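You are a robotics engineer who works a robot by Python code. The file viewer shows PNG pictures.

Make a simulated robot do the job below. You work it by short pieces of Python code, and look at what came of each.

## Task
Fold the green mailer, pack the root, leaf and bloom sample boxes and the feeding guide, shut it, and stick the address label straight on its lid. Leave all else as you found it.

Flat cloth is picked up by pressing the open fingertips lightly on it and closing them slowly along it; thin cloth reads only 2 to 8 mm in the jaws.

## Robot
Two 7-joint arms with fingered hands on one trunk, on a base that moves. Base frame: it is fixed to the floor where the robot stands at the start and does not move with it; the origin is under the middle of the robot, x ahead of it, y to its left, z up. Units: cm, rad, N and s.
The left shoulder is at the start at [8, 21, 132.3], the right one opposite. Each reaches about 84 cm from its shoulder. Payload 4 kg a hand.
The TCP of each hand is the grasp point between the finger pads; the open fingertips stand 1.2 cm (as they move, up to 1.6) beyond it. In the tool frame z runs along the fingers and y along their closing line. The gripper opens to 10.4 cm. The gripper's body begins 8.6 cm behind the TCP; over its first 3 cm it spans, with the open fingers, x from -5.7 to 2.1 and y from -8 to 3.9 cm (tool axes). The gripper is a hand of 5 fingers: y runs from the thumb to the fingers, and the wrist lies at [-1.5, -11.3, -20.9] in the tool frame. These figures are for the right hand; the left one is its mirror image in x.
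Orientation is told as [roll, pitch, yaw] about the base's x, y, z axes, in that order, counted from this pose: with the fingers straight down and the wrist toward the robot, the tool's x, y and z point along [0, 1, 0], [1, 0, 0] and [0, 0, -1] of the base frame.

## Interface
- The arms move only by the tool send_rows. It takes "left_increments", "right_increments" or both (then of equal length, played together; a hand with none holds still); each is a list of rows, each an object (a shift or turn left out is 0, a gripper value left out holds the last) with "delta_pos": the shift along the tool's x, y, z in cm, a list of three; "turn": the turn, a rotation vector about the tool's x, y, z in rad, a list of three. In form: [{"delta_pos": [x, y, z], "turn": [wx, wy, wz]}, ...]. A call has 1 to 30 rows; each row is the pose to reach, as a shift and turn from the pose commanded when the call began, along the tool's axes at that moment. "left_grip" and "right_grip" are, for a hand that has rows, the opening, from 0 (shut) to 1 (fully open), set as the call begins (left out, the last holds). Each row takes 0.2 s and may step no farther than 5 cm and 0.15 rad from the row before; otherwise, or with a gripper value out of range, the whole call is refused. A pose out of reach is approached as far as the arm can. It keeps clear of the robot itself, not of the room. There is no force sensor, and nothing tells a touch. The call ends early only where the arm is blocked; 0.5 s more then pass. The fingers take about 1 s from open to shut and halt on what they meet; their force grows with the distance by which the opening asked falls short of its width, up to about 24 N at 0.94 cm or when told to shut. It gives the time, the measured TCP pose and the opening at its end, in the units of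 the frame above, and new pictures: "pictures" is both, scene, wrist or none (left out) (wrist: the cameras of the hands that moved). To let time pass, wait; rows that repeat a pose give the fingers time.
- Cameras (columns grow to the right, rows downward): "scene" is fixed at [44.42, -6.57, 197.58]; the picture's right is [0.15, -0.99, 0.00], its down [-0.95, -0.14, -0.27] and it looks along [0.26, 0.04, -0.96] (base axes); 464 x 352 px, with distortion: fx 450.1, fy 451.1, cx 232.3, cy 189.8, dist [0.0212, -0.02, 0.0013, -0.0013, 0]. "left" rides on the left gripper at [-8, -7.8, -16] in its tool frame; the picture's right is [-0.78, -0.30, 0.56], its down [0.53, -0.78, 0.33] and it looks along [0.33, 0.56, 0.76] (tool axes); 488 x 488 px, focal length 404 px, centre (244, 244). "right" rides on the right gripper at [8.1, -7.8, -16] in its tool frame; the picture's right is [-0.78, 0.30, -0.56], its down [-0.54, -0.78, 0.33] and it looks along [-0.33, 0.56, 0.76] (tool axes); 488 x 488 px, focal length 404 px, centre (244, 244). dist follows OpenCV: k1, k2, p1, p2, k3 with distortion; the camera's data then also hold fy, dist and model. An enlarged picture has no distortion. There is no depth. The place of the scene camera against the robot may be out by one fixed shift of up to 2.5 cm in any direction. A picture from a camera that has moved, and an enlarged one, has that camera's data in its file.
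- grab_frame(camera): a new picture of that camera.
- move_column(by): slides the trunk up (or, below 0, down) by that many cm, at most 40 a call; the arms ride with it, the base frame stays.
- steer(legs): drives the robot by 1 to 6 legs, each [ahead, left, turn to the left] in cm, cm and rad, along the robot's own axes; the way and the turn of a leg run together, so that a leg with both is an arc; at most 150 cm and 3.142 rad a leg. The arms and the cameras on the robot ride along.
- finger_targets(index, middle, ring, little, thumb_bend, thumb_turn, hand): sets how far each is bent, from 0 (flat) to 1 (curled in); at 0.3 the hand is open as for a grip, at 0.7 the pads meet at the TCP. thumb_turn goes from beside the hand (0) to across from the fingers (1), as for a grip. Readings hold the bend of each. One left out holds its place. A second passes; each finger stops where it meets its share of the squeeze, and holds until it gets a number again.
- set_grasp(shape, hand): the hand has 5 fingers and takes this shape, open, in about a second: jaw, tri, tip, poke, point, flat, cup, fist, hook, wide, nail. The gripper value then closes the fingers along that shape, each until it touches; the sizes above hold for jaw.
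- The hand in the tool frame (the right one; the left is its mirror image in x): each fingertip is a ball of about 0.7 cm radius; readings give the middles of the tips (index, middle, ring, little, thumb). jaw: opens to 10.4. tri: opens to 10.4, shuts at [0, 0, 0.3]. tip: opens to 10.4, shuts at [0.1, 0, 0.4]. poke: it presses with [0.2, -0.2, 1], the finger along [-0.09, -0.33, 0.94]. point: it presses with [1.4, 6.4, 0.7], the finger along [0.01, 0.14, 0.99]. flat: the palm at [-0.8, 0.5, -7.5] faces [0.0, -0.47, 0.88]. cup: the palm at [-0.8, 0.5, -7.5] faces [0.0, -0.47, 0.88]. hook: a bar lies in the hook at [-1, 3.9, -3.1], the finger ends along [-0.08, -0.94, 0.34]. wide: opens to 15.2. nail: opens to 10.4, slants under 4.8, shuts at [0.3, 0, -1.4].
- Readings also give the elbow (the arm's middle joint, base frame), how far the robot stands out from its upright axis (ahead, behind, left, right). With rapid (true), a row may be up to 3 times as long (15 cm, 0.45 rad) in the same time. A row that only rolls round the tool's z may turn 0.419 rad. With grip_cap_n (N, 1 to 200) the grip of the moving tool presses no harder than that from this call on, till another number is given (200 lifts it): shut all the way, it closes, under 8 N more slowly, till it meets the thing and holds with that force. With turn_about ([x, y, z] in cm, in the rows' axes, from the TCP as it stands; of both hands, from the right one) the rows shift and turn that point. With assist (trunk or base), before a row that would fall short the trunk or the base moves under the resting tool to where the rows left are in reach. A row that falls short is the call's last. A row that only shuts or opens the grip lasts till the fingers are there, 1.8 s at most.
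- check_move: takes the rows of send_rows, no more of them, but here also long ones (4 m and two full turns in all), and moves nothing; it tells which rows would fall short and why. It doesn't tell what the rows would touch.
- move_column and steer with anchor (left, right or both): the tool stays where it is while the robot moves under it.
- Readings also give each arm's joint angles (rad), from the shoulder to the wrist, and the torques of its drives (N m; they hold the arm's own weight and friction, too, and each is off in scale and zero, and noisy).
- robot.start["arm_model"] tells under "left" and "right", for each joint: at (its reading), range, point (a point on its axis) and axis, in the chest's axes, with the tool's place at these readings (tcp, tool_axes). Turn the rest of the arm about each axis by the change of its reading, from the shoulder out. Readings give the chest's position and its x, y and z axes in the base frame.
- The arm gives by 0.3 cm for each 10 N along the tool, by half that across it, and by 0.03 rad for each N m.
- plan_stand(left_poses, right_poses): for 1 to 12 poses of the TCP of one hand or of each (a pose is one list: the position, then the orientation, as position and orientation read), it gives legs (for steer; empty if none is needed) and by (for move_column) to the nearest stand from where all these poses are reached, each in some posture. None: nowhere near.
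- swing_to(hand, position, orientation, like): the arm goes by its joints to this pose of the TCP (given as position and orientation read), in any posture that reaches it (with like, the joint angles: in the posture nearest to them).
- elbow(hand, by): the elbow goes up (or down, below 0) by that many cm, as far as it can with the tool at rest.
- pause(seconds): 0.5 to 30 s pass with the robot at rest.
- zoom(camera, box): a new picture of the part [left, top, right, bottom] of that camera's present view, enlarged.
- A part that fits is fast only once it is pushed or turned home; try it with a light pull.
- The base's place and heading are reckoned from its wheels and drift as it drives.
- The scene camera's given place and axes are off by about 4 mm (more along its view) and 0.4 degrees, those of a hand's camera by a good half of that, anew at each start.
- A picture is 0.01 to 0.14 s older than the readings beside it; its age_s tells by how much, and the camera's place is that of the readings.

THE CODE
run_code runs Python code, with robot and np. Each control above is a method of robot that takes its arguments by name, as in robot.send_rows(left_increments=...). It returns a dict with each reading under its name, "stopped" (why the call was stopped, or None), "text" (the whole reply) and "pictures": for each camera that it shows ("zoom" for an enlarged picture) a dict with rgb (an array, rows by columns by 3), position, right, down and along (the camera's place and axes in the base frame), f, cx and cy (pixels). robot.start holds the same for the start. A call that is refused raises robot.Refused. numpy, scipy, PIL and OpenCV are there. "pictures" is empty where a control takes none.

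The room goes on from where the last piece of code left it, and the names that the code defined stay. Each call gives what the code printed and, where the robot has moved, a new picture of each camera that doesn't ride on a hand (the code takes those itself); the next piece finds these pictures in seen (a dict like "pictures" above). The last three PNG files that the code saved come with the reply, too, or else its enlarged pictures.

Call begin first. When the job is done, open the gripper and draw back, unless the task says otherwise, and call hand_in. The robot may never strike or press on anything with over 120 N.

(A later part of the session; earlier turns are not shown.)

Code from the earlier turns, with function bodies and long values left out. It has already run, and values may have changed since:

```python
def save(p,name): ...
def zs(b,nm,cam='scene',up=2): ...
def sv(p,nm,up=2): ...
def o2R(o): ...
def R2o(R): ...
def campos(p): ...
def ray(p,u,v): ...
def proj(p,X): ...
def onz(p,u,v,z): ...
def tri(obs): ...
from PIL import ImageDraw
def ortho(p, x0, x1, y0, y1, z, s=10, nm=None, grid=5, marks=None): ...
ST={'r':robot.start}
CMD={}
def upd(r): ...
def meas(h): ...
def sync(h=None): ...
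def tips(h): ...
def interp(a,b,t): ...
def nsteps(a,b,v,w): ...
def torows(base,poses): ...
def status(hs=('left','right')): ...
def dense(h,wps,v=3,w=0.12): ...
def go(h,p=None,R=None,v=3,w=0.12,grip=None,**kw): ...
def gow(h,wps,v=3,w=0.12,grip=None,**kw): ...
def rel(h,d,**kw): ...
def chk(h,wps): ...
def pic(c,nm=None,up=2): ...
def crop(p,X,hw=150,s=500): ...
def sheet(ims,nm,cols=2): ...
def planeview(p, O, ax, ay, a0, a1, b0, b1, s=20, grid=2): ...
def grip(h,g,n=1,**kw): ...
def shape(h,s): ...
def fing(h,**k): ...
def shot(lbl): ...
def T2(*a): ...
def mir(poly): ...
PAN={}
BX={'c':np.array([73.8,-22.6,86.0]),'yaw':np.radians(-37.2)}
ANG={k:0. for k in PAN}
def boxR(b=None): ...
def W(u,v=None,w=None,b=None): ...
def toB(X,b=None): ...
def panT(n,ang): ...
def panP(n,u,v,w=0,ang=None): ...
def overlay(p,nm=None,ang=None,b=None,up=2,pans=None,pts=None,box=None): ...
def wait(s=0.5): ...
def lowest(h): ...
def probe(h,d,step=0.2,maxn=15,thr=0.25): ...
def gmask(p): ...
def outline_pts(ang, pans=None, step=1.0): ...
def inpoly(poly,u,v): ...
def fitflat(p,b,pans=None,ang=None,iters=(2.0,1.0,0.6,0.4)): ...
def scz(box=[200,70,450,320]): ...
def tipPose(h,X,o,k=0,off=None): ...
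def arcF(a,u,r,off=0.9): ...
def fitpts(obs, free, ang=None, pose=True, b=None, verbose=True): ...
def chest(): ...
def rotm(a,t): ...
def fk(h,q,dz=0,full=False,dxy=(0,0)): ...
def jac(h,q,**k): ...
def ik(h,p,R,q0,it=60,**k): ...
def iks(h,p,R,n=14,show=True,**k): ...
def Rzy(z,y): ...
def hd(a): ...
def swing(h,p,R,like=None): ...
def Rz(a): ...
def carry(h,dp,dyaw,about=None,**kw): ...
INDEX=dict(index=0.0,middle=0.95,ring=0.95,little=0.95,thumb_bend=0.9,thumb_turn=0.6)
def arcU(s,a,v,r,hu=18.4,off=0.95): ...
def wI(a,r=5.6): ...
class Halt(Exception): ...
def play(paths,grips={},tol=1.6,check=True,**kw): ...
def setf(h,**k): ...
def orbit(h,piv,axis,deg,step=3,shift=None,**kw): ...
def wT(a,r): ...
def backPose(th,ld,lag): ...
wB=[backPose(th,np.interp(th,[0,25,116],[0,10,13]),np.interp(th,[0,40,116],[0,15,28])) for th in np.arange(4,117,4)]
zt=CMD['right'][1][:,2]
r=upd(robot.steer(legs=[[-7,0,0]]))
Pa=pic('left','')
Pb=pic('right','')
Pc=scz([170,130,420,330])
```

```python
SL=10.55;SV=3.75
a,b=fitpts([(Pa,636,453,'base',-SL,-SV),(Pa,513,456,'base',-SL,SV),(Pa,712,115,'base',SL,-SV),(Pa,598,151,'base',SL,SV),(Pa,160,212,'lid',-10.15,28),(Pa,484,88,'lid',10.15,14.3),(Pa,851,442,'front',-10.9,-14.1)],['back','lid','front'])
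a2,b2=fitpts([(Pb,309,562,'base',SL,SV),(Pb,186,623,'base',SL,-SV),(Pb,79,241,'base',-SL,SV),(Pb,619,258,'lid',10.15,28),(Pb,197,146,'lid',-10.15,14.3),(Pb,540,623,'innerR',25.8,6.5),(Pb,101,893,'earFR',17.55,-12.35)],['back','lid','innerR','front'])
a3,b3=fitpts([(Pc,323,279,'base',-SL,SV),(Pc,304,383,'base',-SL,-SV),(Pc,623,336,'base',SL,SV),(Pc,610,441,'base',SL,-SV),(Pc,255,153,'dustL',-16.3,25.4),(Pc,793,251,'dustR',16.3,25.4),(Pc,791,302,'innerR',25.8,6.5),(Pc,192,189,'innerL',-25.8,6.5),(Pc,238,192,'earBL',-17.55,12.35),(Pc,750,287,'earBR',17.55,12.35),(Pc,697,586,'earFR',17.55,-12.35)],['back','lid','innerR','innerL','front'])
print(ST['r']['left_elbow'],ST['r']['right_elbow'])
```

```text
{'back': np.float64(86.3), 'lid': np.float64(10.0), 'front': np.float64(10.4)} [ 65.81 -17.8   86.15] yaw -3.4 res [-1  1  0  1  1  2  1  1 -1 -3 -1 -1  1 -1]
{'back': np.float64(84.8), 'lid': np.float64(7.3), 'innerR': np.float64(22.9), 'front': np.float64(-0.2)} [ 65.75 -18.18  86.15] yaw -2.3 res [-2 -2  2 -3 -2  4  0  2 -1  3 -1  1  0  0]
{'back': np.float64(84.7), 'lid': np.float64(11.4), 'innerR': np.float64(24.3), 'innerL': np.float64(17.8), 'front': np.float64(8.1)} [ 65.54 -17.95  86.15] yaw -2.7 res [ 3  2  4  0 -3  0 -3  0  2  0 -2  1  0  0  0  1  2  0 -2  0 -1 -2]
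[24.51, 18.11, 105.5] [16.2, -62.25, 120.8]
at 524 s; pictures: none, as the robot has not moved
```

```python
BX['c']=np.array([65.72,-17.95,86.15]); BX['yaw']=np.radians(-2.8); ANG.update(back=85.5,lid=10,front=9,innerR=23.5,innerL=18,tuck=70)
MCP=np.array([[0.9,3.0,-7.5],[-1.05,3.0,-7.6],[-3.0,2.6,-7.6],[-4.7,1.9,-7.7]]); FLEN=[8.35,9.5,8.85,7.1]
def chain(base,tip,lens,bulge,k=0.75):
    d=tip-base; D=np.linalg.norm(d); e=d/D; b=bulge-e*(bulge@e); b/=np.linalg.norm(b)+1e-9
    def pts(t):
        a=np.array([0,-t,-t-k*t]); return np.vstack([[0,0],np.cumsum(np.stack([np.cos(a),np.sin(a)],1)*np.array(lens)[:,None],0)])
    lo,hi=0,2.0
    for i in range(20):
        m=(lo+hi)/2
        if np.linalg.norm(pts(m)[-1])>D: lo=m
        else: hi=m
    Q=pts(lo); an=np.arctan2(Q[-1,1],Q[-1,0]); c,s=np.cos(-an),np.sin(-an); Q=Q@np.array([[c,s],[-s,c]]); Q*=D/np.linalg.norm(Q[-1])
    return base+Q[:,:1]*e+Q[:,1:]*b
def handmodel(h,T=None):
    T=np.array(ST['r'][h+'_fingertips'] if T is None else T,float); m=np.array([1 if h=='right' else -1,1,1]); T=T*m; S=[]
    def cap(n,a,b,r0,r1=None):
        r1=r0 if r1 is None else r1; N=max(2,int(np.linalg.norm(np.array(b)-a)/0.6)+1)
        for t in np.linspace(0,1,N): S.append((n,(np.array(a)+(np.array(b)-a)*t)*m,r0+(r1-r0)*t))
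    for i,n in enumerate(['index','middle','ring','little']):
        d=T[i]-MCP[i]; Q=chain(MCP[i],T[i],np.array([0.53,0.29,0.18])*FLEN[i],np.array([0,d[2],-d[1]]))
        cap(n+'1',Q[0],Q[1],0.95,0.85);cap(n+'2',Q[1],Q[2],0.85,0.78);cap(n+'3',Q[2],Q[3],0.78,0.7)
        cap('palm',MCP[i]+[0,-0.5,-0.5],np.array([-1.6+(MCP[i][0]+1.9)*0.55,-4.6,-11.6]),1.3,1.7)
    C=np.array([0.3,-3.3,-9.3]); Q=chain(C,T[4],[4.8,3.4,1.9],np.array([0.5*(T[4][0]>2.5),-1,0.3]),k=1.0)
    cap('thumb1',Q[0],Q[1],1.4,1.1);cap('thumb2',Q[1],Q[2],0.95,0.85);cap('thumb3',Q[2],Q[3],0.85,0.72)
    cap('wrist',[-1.5,-5.8,-13.6],[-1.5,-11.3,-20.9],2.9,5.0)
    cap('cam',[8.3,-8.2,-16.6],[8.9,-9.2,-18],2.2); cap('cam',[1,-9,-17.5],[8.5,-9,-17.5],0.8)
    return [s[0] for s in S],np.array([s[1] for s in S]),np.array([s[2] for s in S])
def polydist(poly,Q):
    poly=np.array(poly,float); a=poly; b=np.roll(poly,-1,0); q=Q[:,None,:2]; ab=(b-a)[None]
    t=np.clip(((q-a)*ab).sum(2)/(ab*ab).sum(2),0,1); d=np.linalg.norm(q-(a+t[...,None]*ab),axis=2).min(1)
    cond=((a[None,:,1]>q[...,1])!=(b[None,:,1]>q[...,1]))&(q[...,0]<a[None,:,0]+(q[...,1]-a[None,:,1])*ab[...,0]/(ab[...,1]+1e-12))
    d[cond.sum(1)%2==1]=0; return np.hypot(d,Q[:,2]+0.08)-0.08
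OBST={'dispenser':([73,4.5,86],[87,16.5,97]),'shelf1':([53.3,-120,88],[115,-53.3,93.7]),'shelf2':([53.3,-120,126],[115,-53.3,132.2]),'table':([58.0,-52.3,82],[114,46,86.0]),'poster':([90,3.5,86],[112,46,125])}
def clear(h,pose,ang=None,T=None,lim=0.8,skip=(),HM=None):
    names,Xs,rs=HM or handmodel(h,T); X=pose[0]+Xs@pose[1].T; B=toB(X); out={}
    def add(k,d):
        for i in np.where(d<lim)[0]:
            key=(names[i],k)
            if names[i] in skip or key in skip or k in skip: continue
            out[key]=min(out.get(key,9),round(float(d[i]),1))
    for n in PAN:
        R,t=panT(n,ang or ANG); add(n,polydist(PAN[n][3],(B-t)@R)-rs)
    for k,(lo,hi) in OBST.items(): add(k,np.linalg.norm(np.maximum(0,np.maximum(np.array(lo)-X,X-np.array(hi))),axis=1)-rs)
    return out
def clearpath(h,poses,angs=None,T=None,**k):
    HM=handmodel(h,T); res={}
    for i,p in enumerate(poses):
        for key,d in clear(h,p,None if angs is None else {**ANG,**angs[i]},HM=HM,**k).items():
            if d<res.get(key,(9,))[0]: res[key]=(d,i)
    print(' ',h,'clear:',', '.join(f'{a}-{b} {d}@{i}' for (a,b),(d,i) in sorted(res.items(),key=lambda x:x[1])) or 'ok')
def handhand(pl,pr,Tl=None,Tr=None):
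    nl,Xl,rl=handmodel('left',Tl); nr,Xr,rr=handmodel('right',Tr)
    D=np.linalg.norm((pl[0]+Xl@pl[1].T)[:,None]-(pr[0]+Xr@pr[1].T)[None],axis=2)-rl[:,None]-rr[None]
    i,j=np.unravel_index(D.argmin(),D.shape); return round(float(D[i,j]),1),nl[i],nr[j]
r=upd(robot.elbow(hand='right',by=-14)); print(r['right_elbow']); status()
def drawhand(p,h,nm):
    n,Xs,rs=handmodel(h); pp,R=meas(h); X=pp+Xs@R.T; im=overlay(p,pans=[]); d=ImageDraw.Draw(im,'RGBA')
    for (u,v),x,r_ in zip(proj(p,X)*2,X,rs):
        k=2*p['f']*r_/((x-campos(p))@p['along']); d.ellipse([u-k,v-k,u+k,v+k],outline=(255,255,0,90))
    im.save(nm+'.png')
drawhand(scz([330,200,464,352]),'right','a'); drawhand(scz([60,200,240,352]),'left','b')
```

```text
[14.01, -46.43, 107.21]
left p [ 56.     6.15 101.85] o [-0.  -0.1 -1. ] err [ 0.    0.15 -0.15] ang 0.002 gap 9.64 q [ 1.67  0.47 -1.36  2.05  1.17 -1.64 -0.85]
right p [ 55.06 -35.83 104.04] o [ 0.  -0.3  0.5] err [0.06 0.17 0.04] ang 0.002 gap 5.19 q [-0.7  -0.55  0.97  2.35  0.93 -1.13 -0.51]
at 528 s; pictures: scene, a.png, b.png
```

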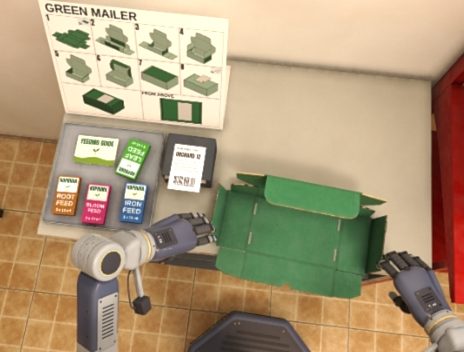

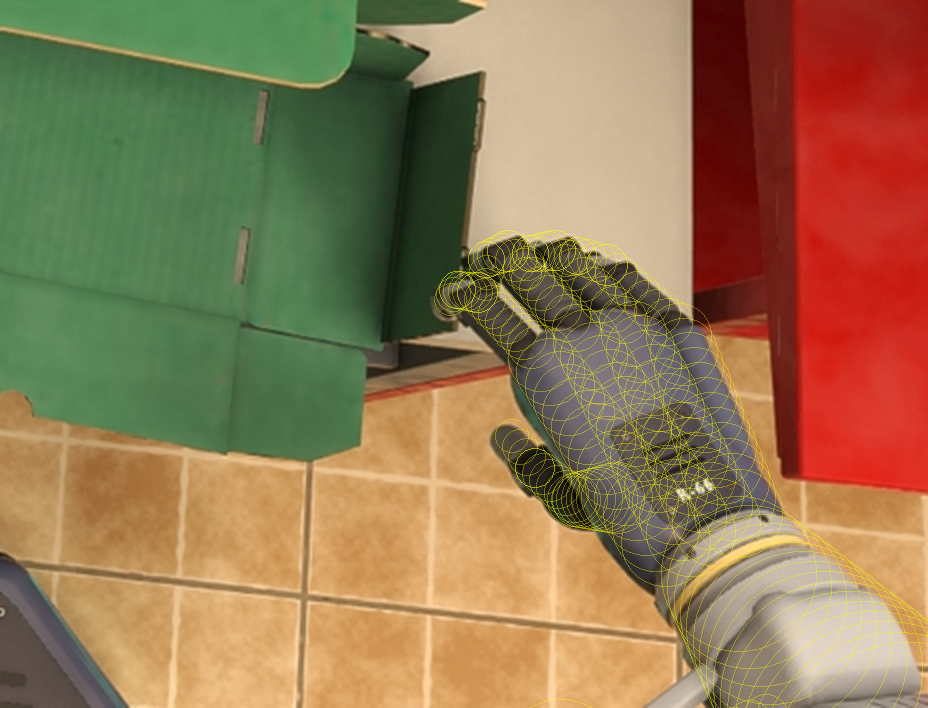

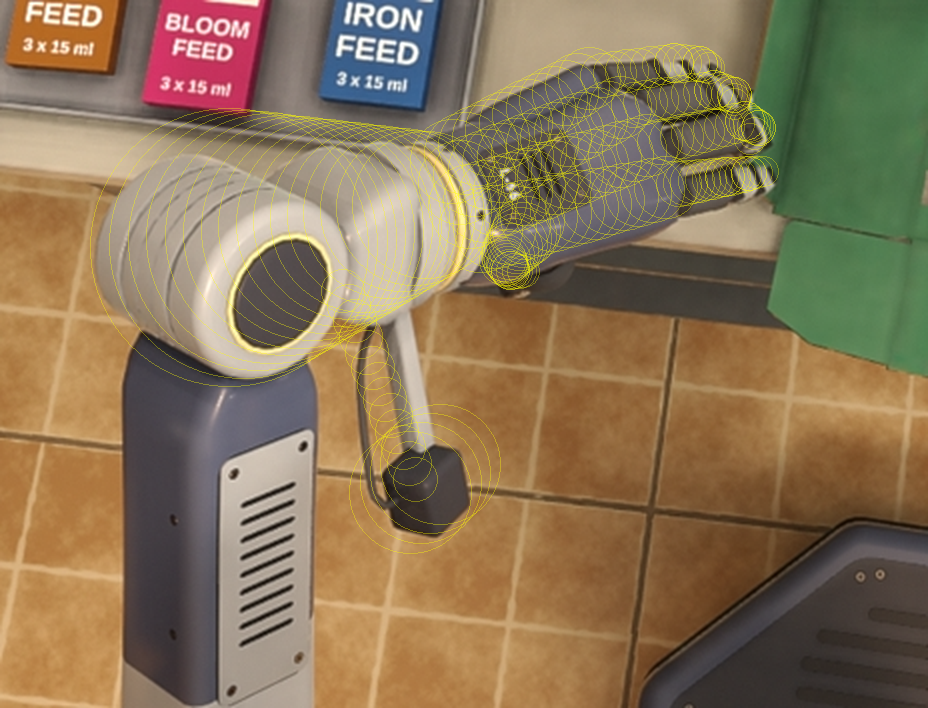

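```python
by=BX['yaw']; Vb=boxR()[:,1]; Ub=boxR()[:,0]
print(setf('right',**INDEX)); TI=np.array([1.06,9.5,-2.3])
oH=o2R([0,0,by-1.3])
hp=[(W(-8,-8,12),oH),(W(-4,-6,3.5),oH),(W(-4,-0.3,3.0),oH),(W(-4,-0.3,1.8),oH)]
clearpath('left',dense('left',hp,1.0)); print(chk('left',hp))
def wF(a,u=3.0,r=5.5):
    return tipPose('right',arcF(a,u,r,0.9),[0,np.interp(a,[0,20,90,130],[-0.66,-0.6,0.0,0.2]),by+0.45],off=TI)
AF=list(range(-5,121,5))
pre=[tipPose('right',W(14,-20,8),[0,-0.5,by+0.45],off=TI),tipPose('right',W(5,-17,-1.5),[0,-0.66,by+0.45],off=TI)]
w=[wF(a) for a in AF]
clearpath('right',dense('right',pre+w[:1],1.0)); clearpath('right',w,[{'front':max(9,a)} for a in AF]); print(chk('right',pre+w))
clearpath('left',[hp[-1]],[{'front':120}]); print([handhand(hp[-1],x) for x in w[::5]])
```

```text
[[ 1.15  9.59 -2.38]
 [-0.93 -1.1  -4.86]
 [-2.45 -1.4  -5.51]
 [-3.49 -1.37 -5.79]
 [ 3.51  2.58 -2.52]]
  left clear: wrist-tuck 0.3@32, middle3-base 0.6@34, index3-base 0.8@34, middle3-table 0.8@34
every row is in reach
left fingertips at the last pose, as now bent (base frame): [[66.4, -19.8, 87.6], [68.1, -19.4, 87.5], [69.8, -19.1, 87.9], [71.2, -18.6, 89.9], [64.4, -8.2, 87.7]]
  right clear: ok
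  right clear: index3-front -0.1@3, index2-front -0.0@3
every row is in reach
right fingertips at the last pose, as now bent (base frame): [[60.7, -20.5, 91.5], [52.1, -26.5, 95.5], [52.5, -27.9, 96.2], [53.0, -28.9, 96.4], [53.4, -21.2, 92.6]]
  left clear: thumb1-front 0.5@0, thumb2-front 0.5@0, middle3-base 0.6@0, index3-base 0.8@0, wrist-tuck 0.8@0, middle3-table 0.8@0
[(12.1, 'index3', 'index3'), (11.7, 'index2', 'index3'), (10.5, 'index2', 'index3'), (8.6, 'index1', 'index3'), (6.3, 'index1', 'index3'), (4.1, 'index1', 'index3')]
at 538 s; pictures: scene
```

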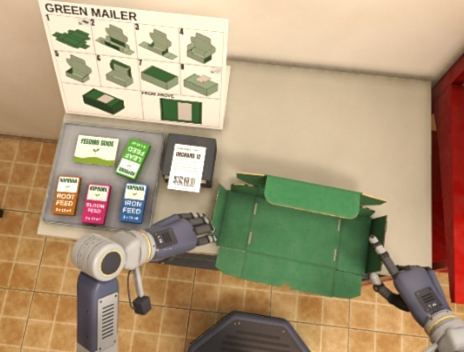

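```python
hp=[(W(-8,-8,12),oH),(W(-5,-6,3.5),oH),(W(-5,-0.4,3.0),oH),(W(-5,-0.4,1.6),oH)]
gow('left',hp[:2],v=2.5); gow('left',hp[2:],v=1.2); probe('left',[0,0,-1],step=0.3,maxn=7,thr=0.75)
gow('right',pre); gow('right',w[:1],v=1.5)
gow('right',w[1:14],v=0.9,w=0.06); ANG['front']=60; overlay(pic('right',''),'a'); print(toB(tips('right')[0])); status(['left'])
gow('right',w[14:],v=0.9,w=0.06); ANG['front']=120; Pb=pic('right',''); overlay(Pb,'b'); print(toB(tips('right')[0])); Pa=pic('left',''); overlay(Pa,'c')
```

```text
-87.45 e -0.09 [-87.22 -87.08 -87.56 -89.58 -87.32] [-0.29  7.55  2.51  4.39  0.42  0.7  -0.08]
-87.15 e -0.17 [-87.05 -86.92 -87.4  -89.42 -87.05] [-0.72  7.06  1.86  3.38  0.18  0.4  -0.07]
-86.85 e -0.40 [-87.03 -87.03 -87.4  -89.43 -86.92] [-0.25  6.17  1.17  1.84 -0.24  0.15 -0.1 ]
-86.55 e -0.69 [-87.08 -86.98 -87.45 -89.48 -86.97] [-0.59  5.35  0.    0.56 -0.62 -0.03 -0.17]
[  3.19 -10.87   3.25]
left p [ 65.95 -13.1   87.23] o [ 0.01 -0.02 -1.34] err [ 0.39 -0.16  0.68] ang 0.026 gap 9.31 q [ 0.63  0.59 -1.28  1.35  1.06 -1.08 -0.9 ]
[ 2.6  -4.98  5.46]
at 562 s; pictures: scene, a.png, b.png, c.png
```

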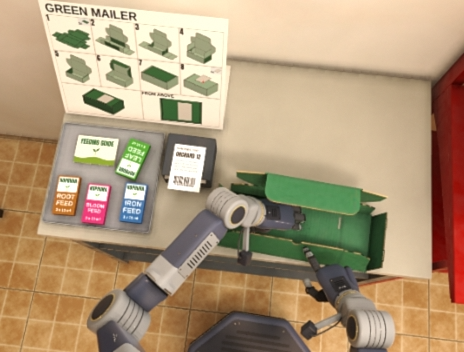

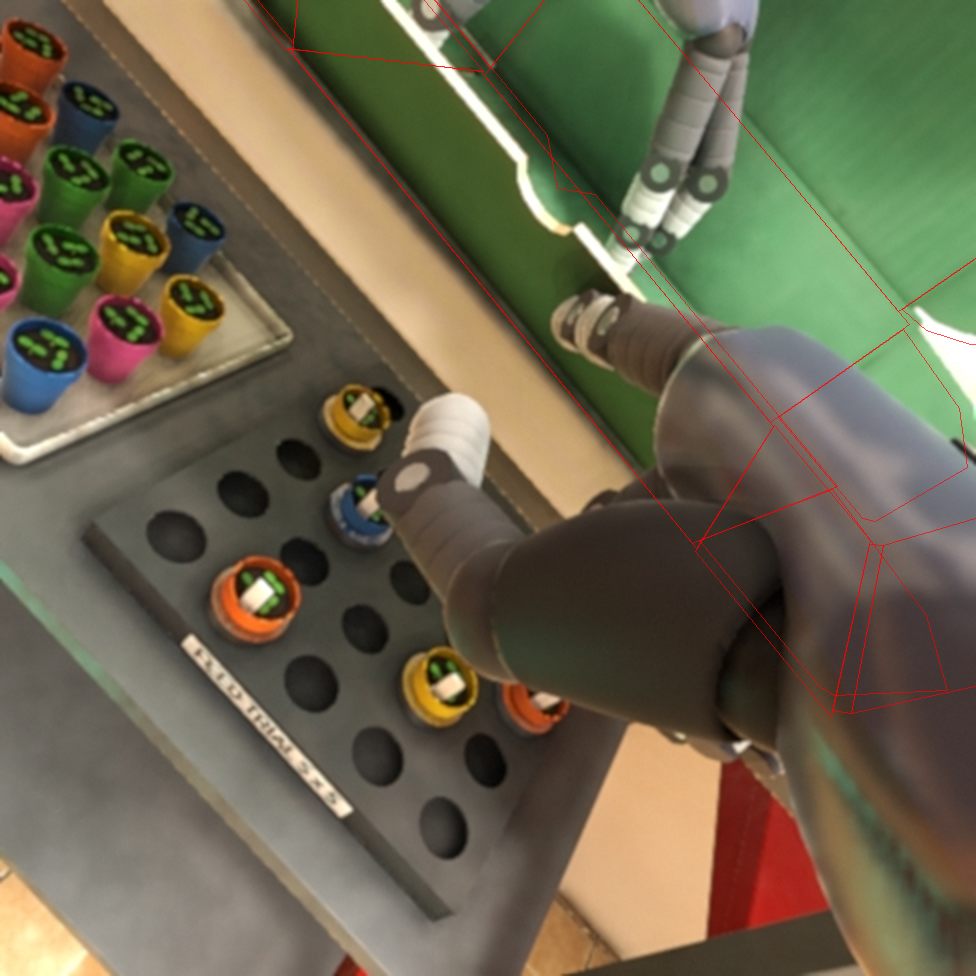

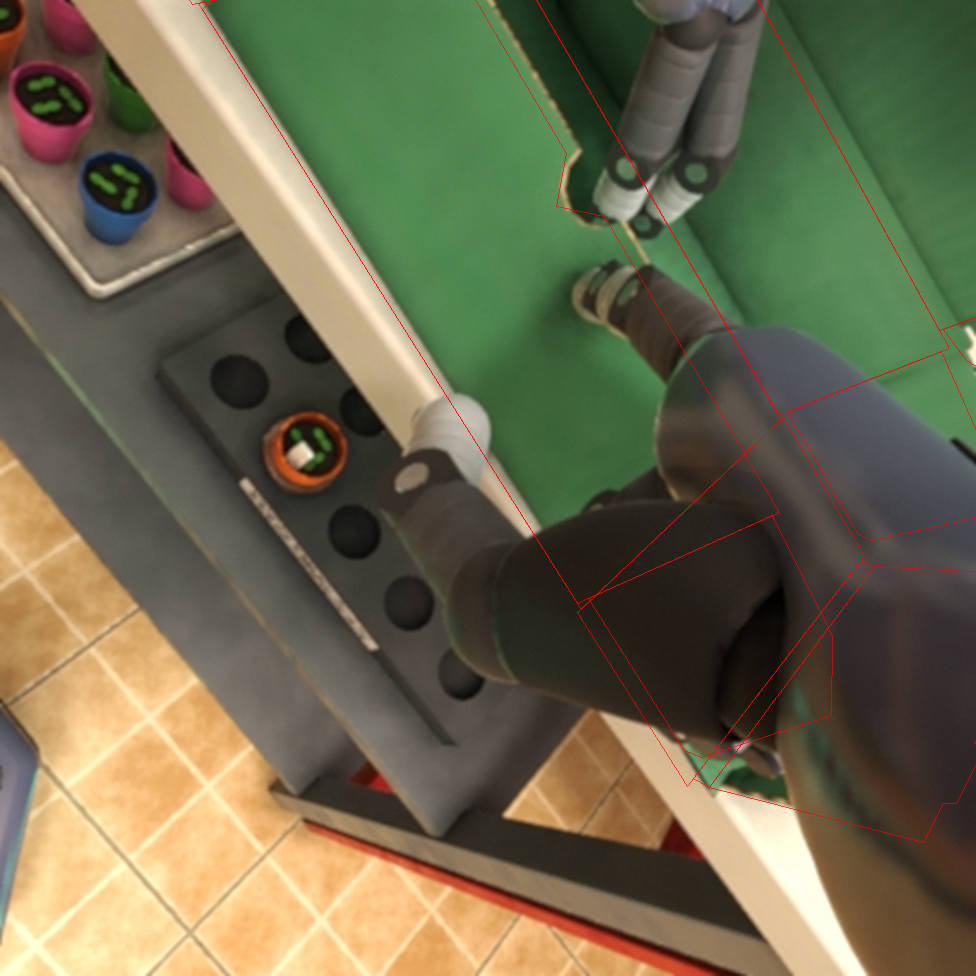

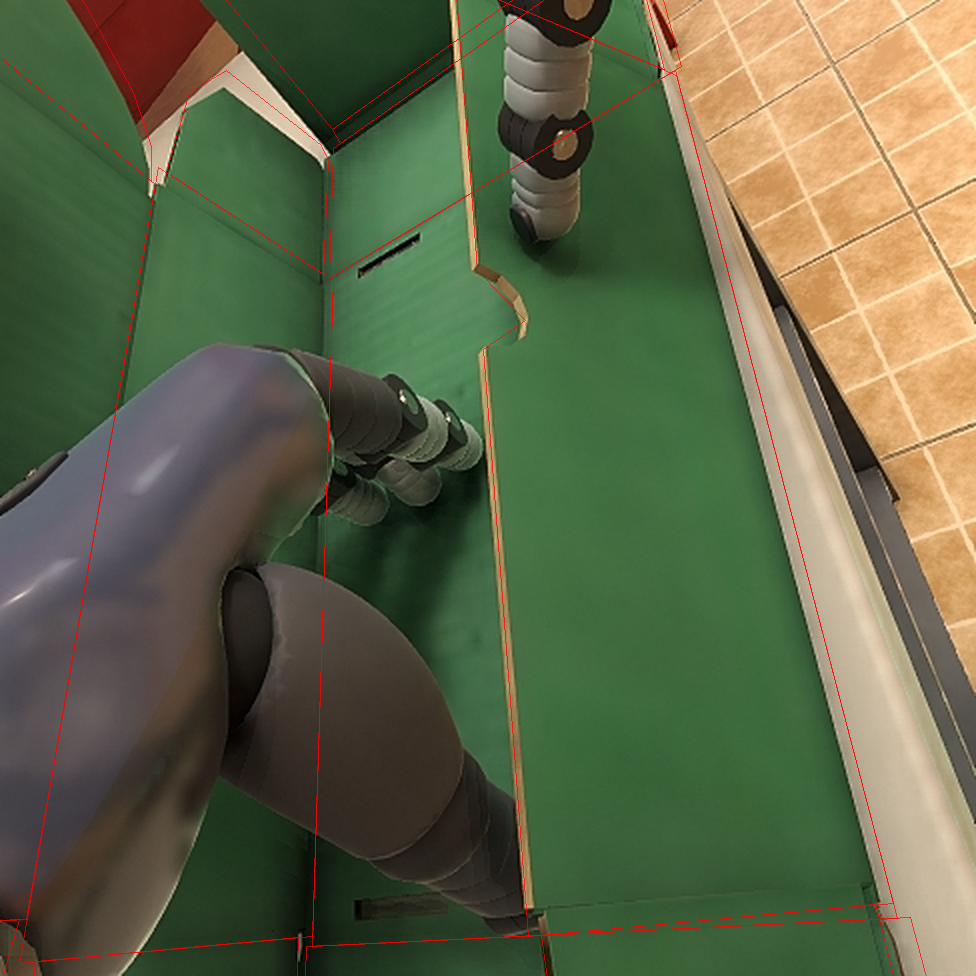

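```python
gow('right',[wF(110),wF(95),wF(85)],v=1.2,w=0.08); rel('right',[-3,-4,4],v=2)
ANG['front']=93
Pa=pic('left',''); overlay(Pa,'a'); Pc=scz([170,130,420,330]); overlay(Pc,'b')
```

```text
at 568 s; pictures: scene, a.png, b.png
```

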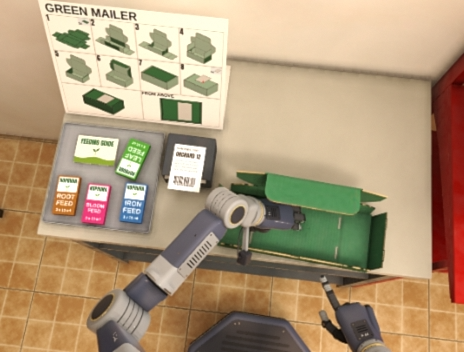

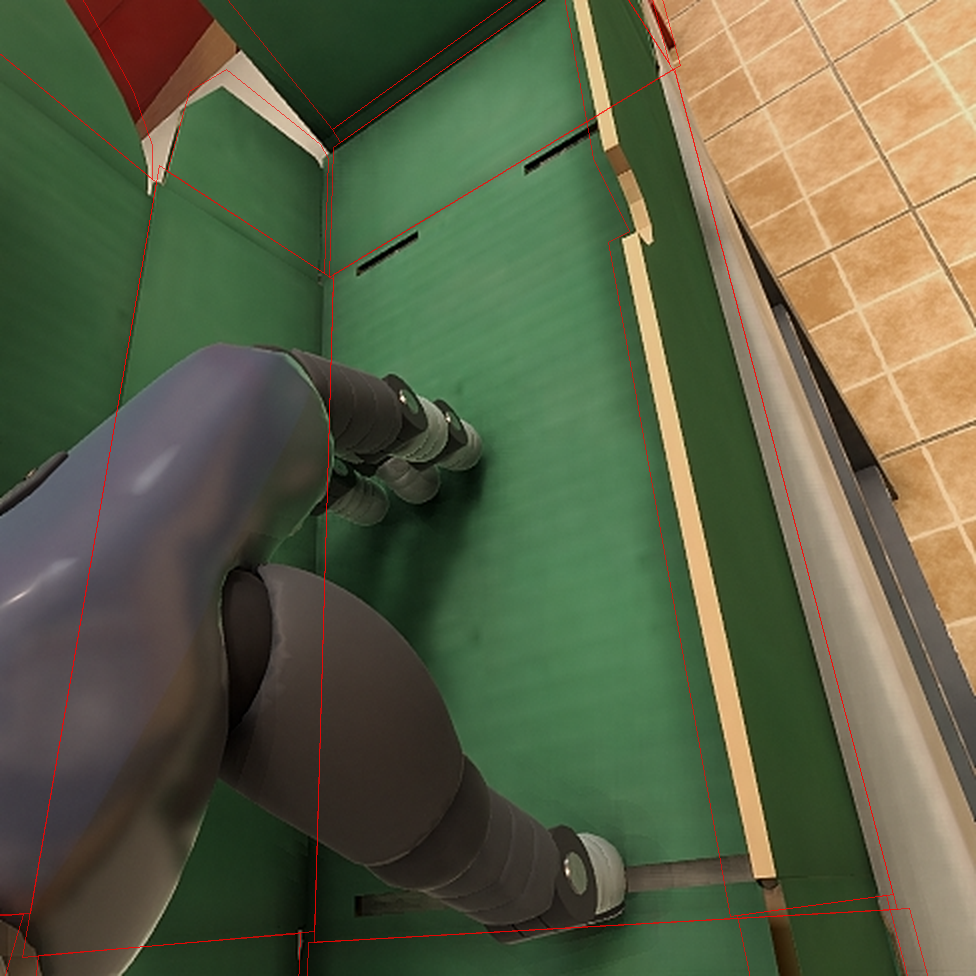

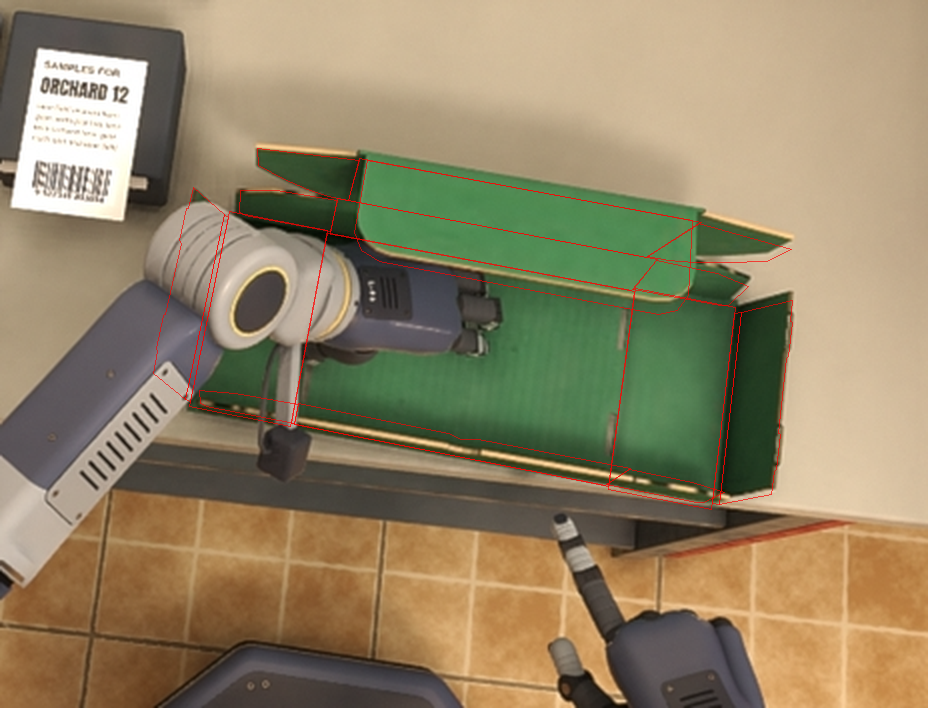

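```python
a,b=fitpts([(Pa,387,253,'base',SL,SV),(Pa,757,878,'front',-10.9,-14.1),(Pa,622,239,'front',-1.05,-14.1),(Pa,603,150,'front',1.05,-14.1),(Pa,148,193,'lid',10.15,14.3),(Pa,357,908,'base',-SL,5.2)],['back','front'])
a3,b3=fitpts([(Pc,623,328,'base',SL,SV),(Pc,612,433,'base',SL,-SV),(Pc,257,146,'dustL',-16.3,25.4),(Pc,793,238,'dustR',16.3,25.4),(Pc,793,293,'innerR',25.8,6.5),(Pc,194,187,'innerL',-25.8,6.5),(Pc,238,190,'earBL',-17.55,12.35),(Pc,750,277,'earBR',17.55,12.35),(Pc,635,481,'front',10.9,-14.1)],['back','lid','innerR','innerL','front'])
BX['c']=np.array([66.0,-17.95,86.15]); BX['yaw']=np.radians(-1.7); ANG.update(front=89,back=85,lid=10)
by=BX['yaw']; Vb=boxR()[:,1]; Ub=boxR()[:,0]
def earTip(name,a,r,hgt,off=0.85):
    s=1 if name[-1]=='R' else -1; f=1 if name[3]=='B' else -1
    return W(panP(name,s*(10.9+r),f*(7+hgt),-off,{**ANG,name:a}))
oE=o2R([0,0.55,by+0.55])
AE=list(range(-8,119,6))
wEF=[tipPose('right',earTip('earFR',a,4.7,4.9),oE,off=TI) for a in AE]
clearpath('right',wEF,[{'earFR':max(0,a)} for a in AE]); print([handhand(CMD['left'],x) for x in wEF[::7]])
wEB=[tipPose('right',earTip('earBR',a,4.9,4.7,np.interp(a,[0,50],[1.15,0.85])),oE,off=TI) for a in AE]
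clearpath('right',wEB,[{'earFR':91,'earBR':max(0,a)} for a in AE]); print([handhand(CMD['left'],x) for x in wEB[::7]])
print(chk('right',[(wEF[0][0]+[-2,0,3],oE)]+wEF)); print(iks('right',*wEB[0],n=4), iks('right',*wEF[0],n=4))
```

```text
{'back': np.float64(86.5), 'front': np.float64(87.8)} [ 66.18 -18.12  86.15] yaw -1.8 res [ -2   1   0   9  -5 -12  -4  -9  -5  -5   1   2]
{'back': np.float64(84.8), 'lid': np.float64(10.3), 'innerR': np.float64(23.8), 'innerL': np.float64(18.4), 'front': np.float64(83.5)} [ 65.98 -18.1   86.15] yaw -1.8 res [ 0  0 -2  0  2  1  0  0  0 -2  0  2  3  0 -1  0 -2  0]
  right clear: index3-earFR -0.6@8, index2-earFR -0.2@3
[(15.7, 'index2', 'index3'), (14.0, 'middle1', 'index3'), (10.8, 'middle1', 'index3'), (7.6, 'middle1', 'index3')]
  right clear: index3-earBR -0.5@18, palm-dustR -0.3@0, index2-earBR -0.3@10, index1-dustR 0.3@0, middle1-innerR 0.4@0, middle2-innerR 0.4@0
[(14.6, 'middle1', 'thumb3'), (13.1, 'middle1', 'index3'), (10.1, 'middle1', 'index3'), (6.6, 'middle1', 'index3')]
right hand would fall short: row 11, 12, 13, 14, 15, 16, 17, 18, 19, 20, 21, 22, 23, 24 (row 11: joint 1 at its end (1 is at the shoulder); short by 0.7 cm and 0.0 rad; another posture of the arm reaches the last pose; with assist the robot looks for a place from which the rows are in reach)
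right fingertips at the last pose, as now bent (base frame): [[63.6, -26.9, 91.3], [57.6, -32.9, 98.9], [58.4, -34.1, 99.6], [59.0, -35.0, 99.8], [57.1, -28.1, 94.9]]
  q [ 0.62  0.71 -0.91  1.35  0.58 -1.71 -0.23] margin 0.30 elbow [ 41.72 -49.22 108.96]
  q [-1.59 -0.34  1.47  2.04 -2.75  1.89  2.9 ] margin 0.10 elbow [ 25.62 -47.19 104.19]
  q [ 0.32  0.   -0.23  2.04  0.06 -1.96 -0.59] margin 0.04 elbow [ 25.54 -36.87 102.42]
  q [ 1.52  0.45 -1.71  2.04 -2.65  1.84  3.  ] margin 0.00 elbow [ 26.11 -50.31 105.48]
[(array([ 0.62,  0.71, -0.91,  1.35,  0.58, -1.71, -0.23]), np.float64(0.29945589476476053))] [(array([-1.59, -0.34,  1.47,  2.04, -2.75,  1.89,  2.9 ]), np.float64(0.10110052805019532)), (array([ 0.32,  0.  , -0.23,  2.04,  0.06, -1.96, -0.59]), np.float64(0.044846871105607145)), (array([ 1.52,  0.45, -1.71,  2.04, -2.65,  1.84,  3.  ]), np.float64(0.0))]
at 570 s; pictures: scene
```

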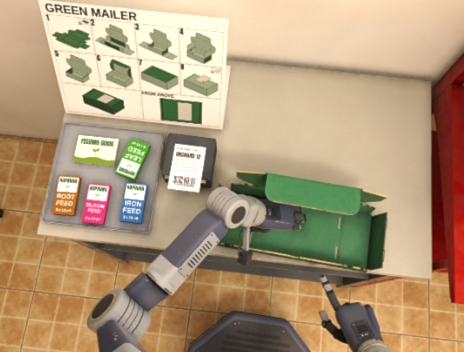

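```python
BX['c']=np.array([66.05,-18.1,86.15]); BX['yaw']=np.radians(-1.8)
gow('right',[wF(70),wF(85)],v=1.5); gow('right',[wF(a) for a in range(90,123,4)],v=0.8,w=0.06); print(toB(tips('right')[0]))
Pa=pic('left',''); overlay(Pa,'a',ang={**ANG,'front':118})
gow('right',[wF(110),wF(95),wF(85)],v=1.2,w=0.08); rel('right',[-3,-4,4],v=2)
ANG['front']=92; overlay(pic('left',''),'b'); overlay(scz([170,130,420,330]),'c')
status(['right'])
```

```text
[ 2.62 -4.69  5.47]
right p [ 46.52 -29.76  93.1 ] o [ 0.01 -0.05  0.42] err [ 0.08 -0.12  0.25] ang 0.007 gap 5.8 q [ 0.3  -0.77 -0.18  2.31  0.33 -1.   -0.74]
at 582 s; pictures: scene, a.png, b.png, c.png
```

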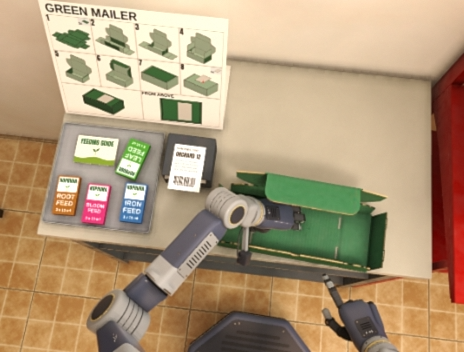

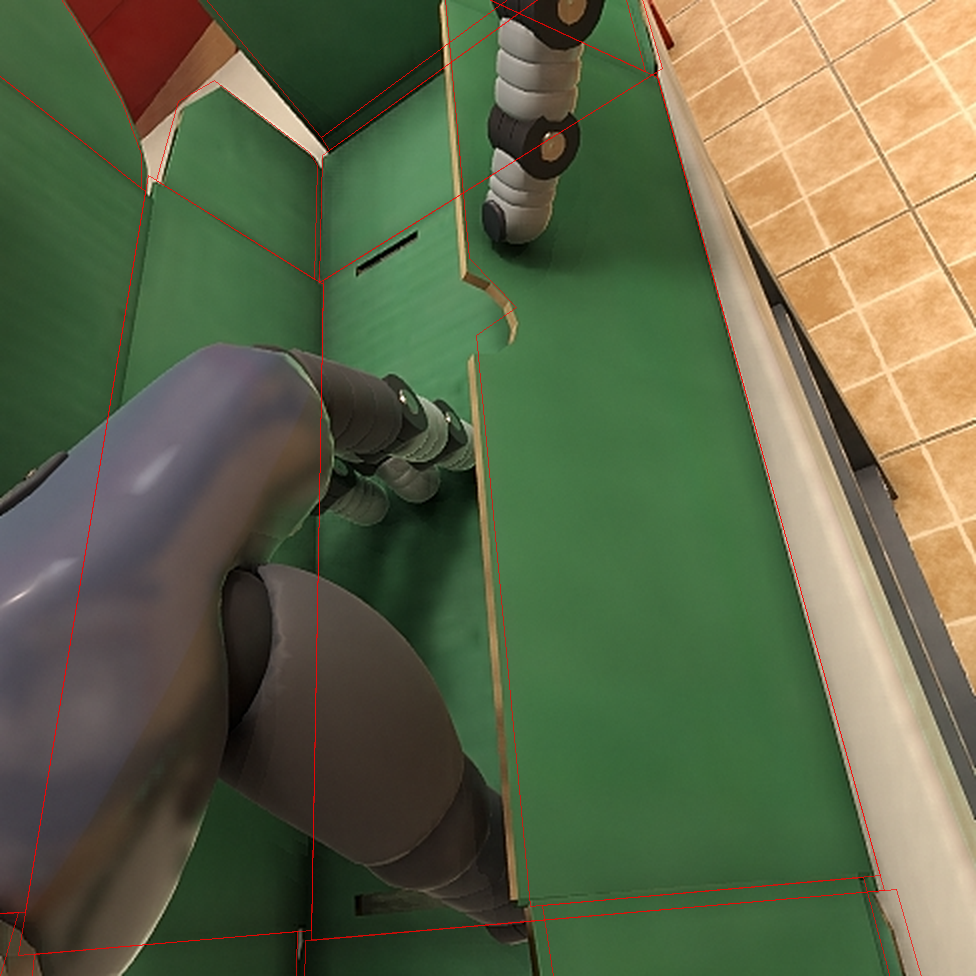

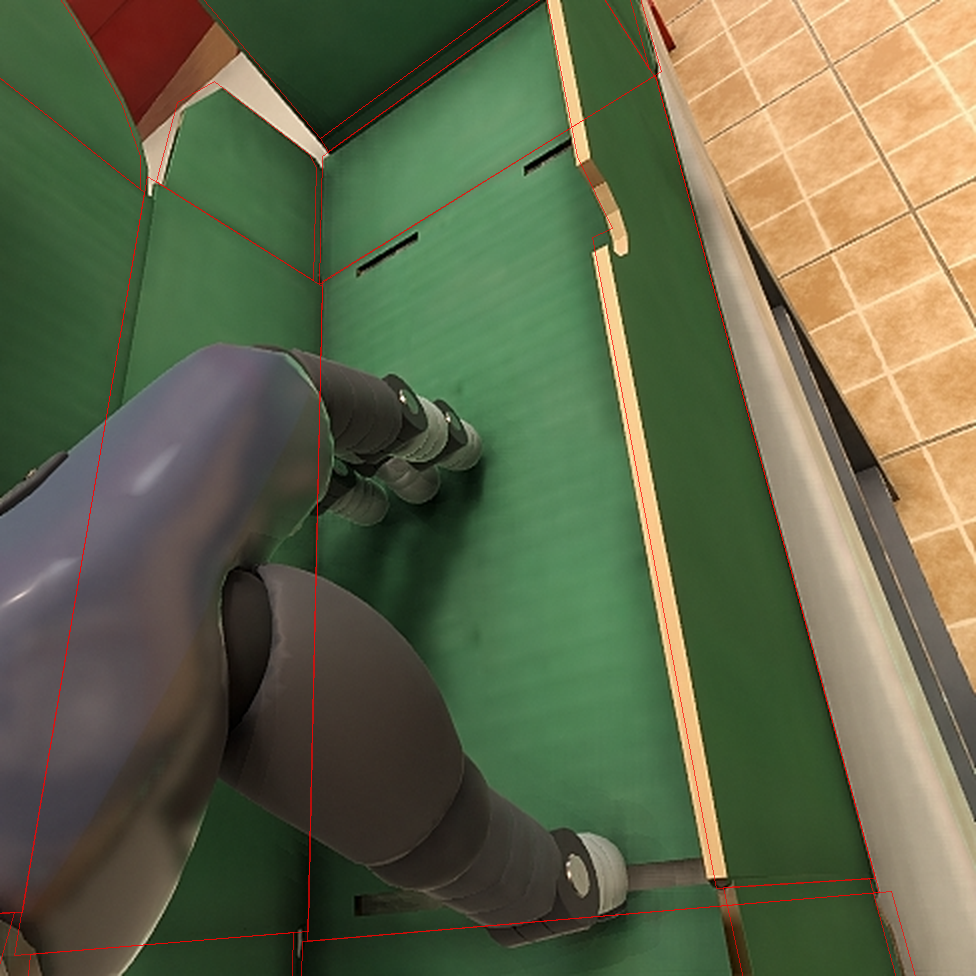

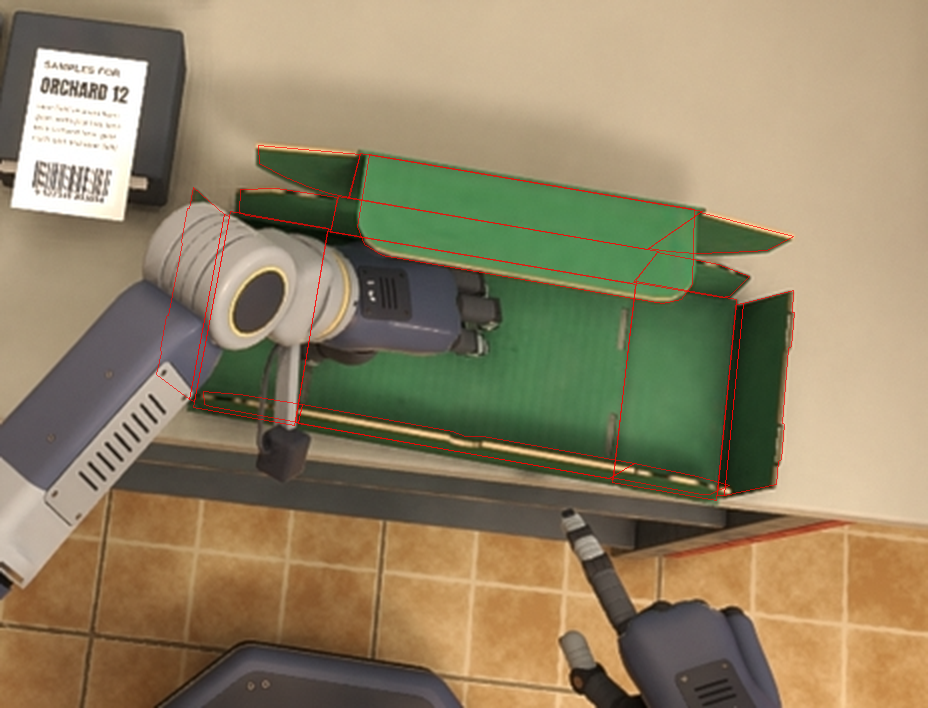

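```python
ANG['front']=91; by=BX['yaw']; Vb=boxR()[:,1]; Ub=boxR()[:,0]
def jpath(h,q1,n=8):
    q0=np.array(ST['r'][h+'_joint angles']); return [q0+(np.array(q1)-q0)*t for t in np.arange(1,n+1)/n]
def jswing(h,p,R,like,n=3,dry=False):
    R=o2R(R) if np.shape(R)==(3,) else R
    q,e,m=ik(h,np.array(p,float),R,like); print('target q',q,'err %.2f margin %.2f'%(e,m))
    ps=[fk(h,x) for x in jpath(h,q,10)]; clearpath(h,ps,lim=3); o='left' if h=='right' else 'right'
    print('  hands',min((handhand(CMD['left'],x) if h=='right' else handhand(x,CMD['right'])) for x in ps))
    if dry: return
    qs=jpath(h,q,n)
    for i,x in enumerate(qs):
        pp,RR=fk(h,x) if i<n-1 else (np.array(p,float),R)
        if not swing(h,pp,RR,x): raise Halt('swing')
def score(h,poses,angs,skip,HM):
    m=3
    for p,a in zip(poses,angs):
        c=clear(h,p,{**ANG,**a},HM=HM,lim=3,skip=skip)
        if c: m=min(m,min(c.values()))
    return m
HM=handmodel('right'); res=[]
As=[-8,10,30,60,90,118]
for ro in [0,0.15,0.3]:
  for pi in [0.35,0.45,0.55]:
    for ya in [0.2,0.45,0.7]:
        o=o2R([ro,pi,by+ya])
        sB=score('right',[tipPose('right',earTip('earBR',a,5.1,4.8,np.interp(a,[0,50],[1.15,0.85])),o,off=TI) for a in As],[{'earFR':91,'earBR':max(0,a)} for a in As],[('index3','earBR'),('index2','earBR')],HM)
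        sF=score('right',[tipPose('right',earTip('earFR',a,4.7,4.9),o,off=TI) for a in As],[{'earFR':max(0,a)} for a in As],[('index3','earFR'),('index2','earFR')],HM)
        res.append((ro,pi,ya,sB,sF))
print(sorted(res,key=lambda r:-r[3])[:8]); print(sorted(res,key=lambda r:-r[4])[:8])
```

```text
[(0.15, 0.55, 0.7, 0.9, 0.7), (0.3, 0.55, 0.7, 0.7, 0.5), (0, 0.45, 0.7, 0.6, 0.4), (0.3, 0.55, 0.2, 0.4, 1.4), (0, 0.45, 0.2, 0.3, 1.1), (0.15, 0.45, 0.7, 0.3, 0.2), (0, 0.55, 0.7, 0.2, 1.0), (0.15, 0.55, 0.45, 0.2, 1.4)]
[(0.15, 0.55, 0.45, 0.2, 1.4), (0.3, 0.55, 0.2, 0.4, 1.4), (0.3, 0.55, 0.45, -0.1, 1.4), (0, 0.55, 0.45, -0.3, 1.3), (0.15, 0.45, 0.45, -0.3, 1.3), (0.15, 0.55, 0.2, -0.1, 1.3), (0, 0.55, 0.2, -0.5, 1.2), (0.3, 0.45, 0.2, -0.1, 1.2)]
at 582 s; pictures: none, as the robot has not moved
```

```python
oF=o2R([0.15,0.42,by+0.45]); oB=o2R([0.12,0.53,by+0.72])
wEF=[tipPose('right',earTip('earFR',a,4.7,4.9),oF,off=TI) for a in range(-14,119,6)]
wEB=[tipPose('right',earTip('earBR',a,5.1,4.8,np.interp(a,[0,50],[1.15,0.85])),oB,off=TI) for a in range(-8,119,6)]
go('right',[44,-36,98],None)
jswing('right',wEF[0][0]+[-4,-2,5],oF,[0.5,0.1,-0.4,2.1,0.1,-1.9,-0.5]); status(['right'])
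print(chk('right',[(wEF[0][0]+[0,0,3],oF)]+wEF))
```

```text
target q [ 0.28 -0.11  0.14  2.27  0.31 -2.01 -0.6 ] err 3.23 margin 0.00
  right clear: ok
  hands (18.9, 'palm', 'index3')
right p [ 44.16 -39.6   97.65] o [0.15 0.42 0.42] err [ 0.01  0.04 -0.09] ang 0.004 gap 5.8 q [-0.56 -0.22  0.9   2.28  0.46 -2.01 -0.44]
every row is in reach
right fingertips at the last pose, as now bent (base frame): [[63.5, -27.3, 91.1], [56.4, -33.2, 97.4], [56.9, -34.6, 97.8], [57.4, -35.6, 98.0], [56.9, -27.8, 94.3]]
at 590 s; pictures: scene
```

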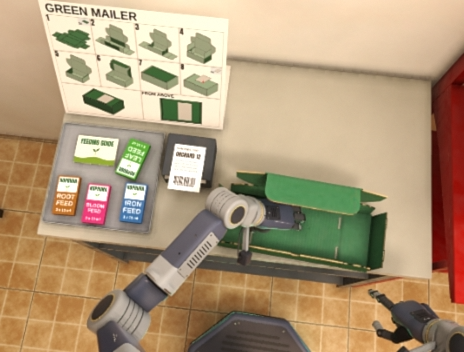

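```python
gow('right',[(wEF[0][0]+[-1,0,2],oF),wEF[0]],v=1.5); gow('right',wEF[1:11],v=0.9); overlay(pic('right',''),'a',ang={**ANG,'earFR':48})
gow('right',wEF[11:],v=0.9); print(toB(tips('right')[0])); overlay(pic('left',''),'b',ang={**ANG,'earFR':118})
gow('right',[wEF[-3],wEF[-6],wEF[-8]],v=1.2); rel('right',[0,0,5],v=1.5); ANG['earFR']=93; overlay(pic('left',''),'c'); status()
```

```text
[ 8.7  -1.54  5.11]
left p [ 66.09 -13.06  87.29] o [ 0.01 -0.02 -1.34] err [ 0.53 -0.12  0.74] ang 0.025 gap 9.16 q [ 0.64  0.58 -1.28  1.35  1.06 -1.08 -0.9 ]
right p [ 54.49 -35.53  97.64] o [0.15 0.42 0.42] err [-0.05 -0.08  0.01] ang 0.002 gap 5.8 q [-0.95  1.23  1.84  2.   -0.91 -1.59 -1.47]
at 606 s; pictures: scene, a.png, b.png, c.png
```

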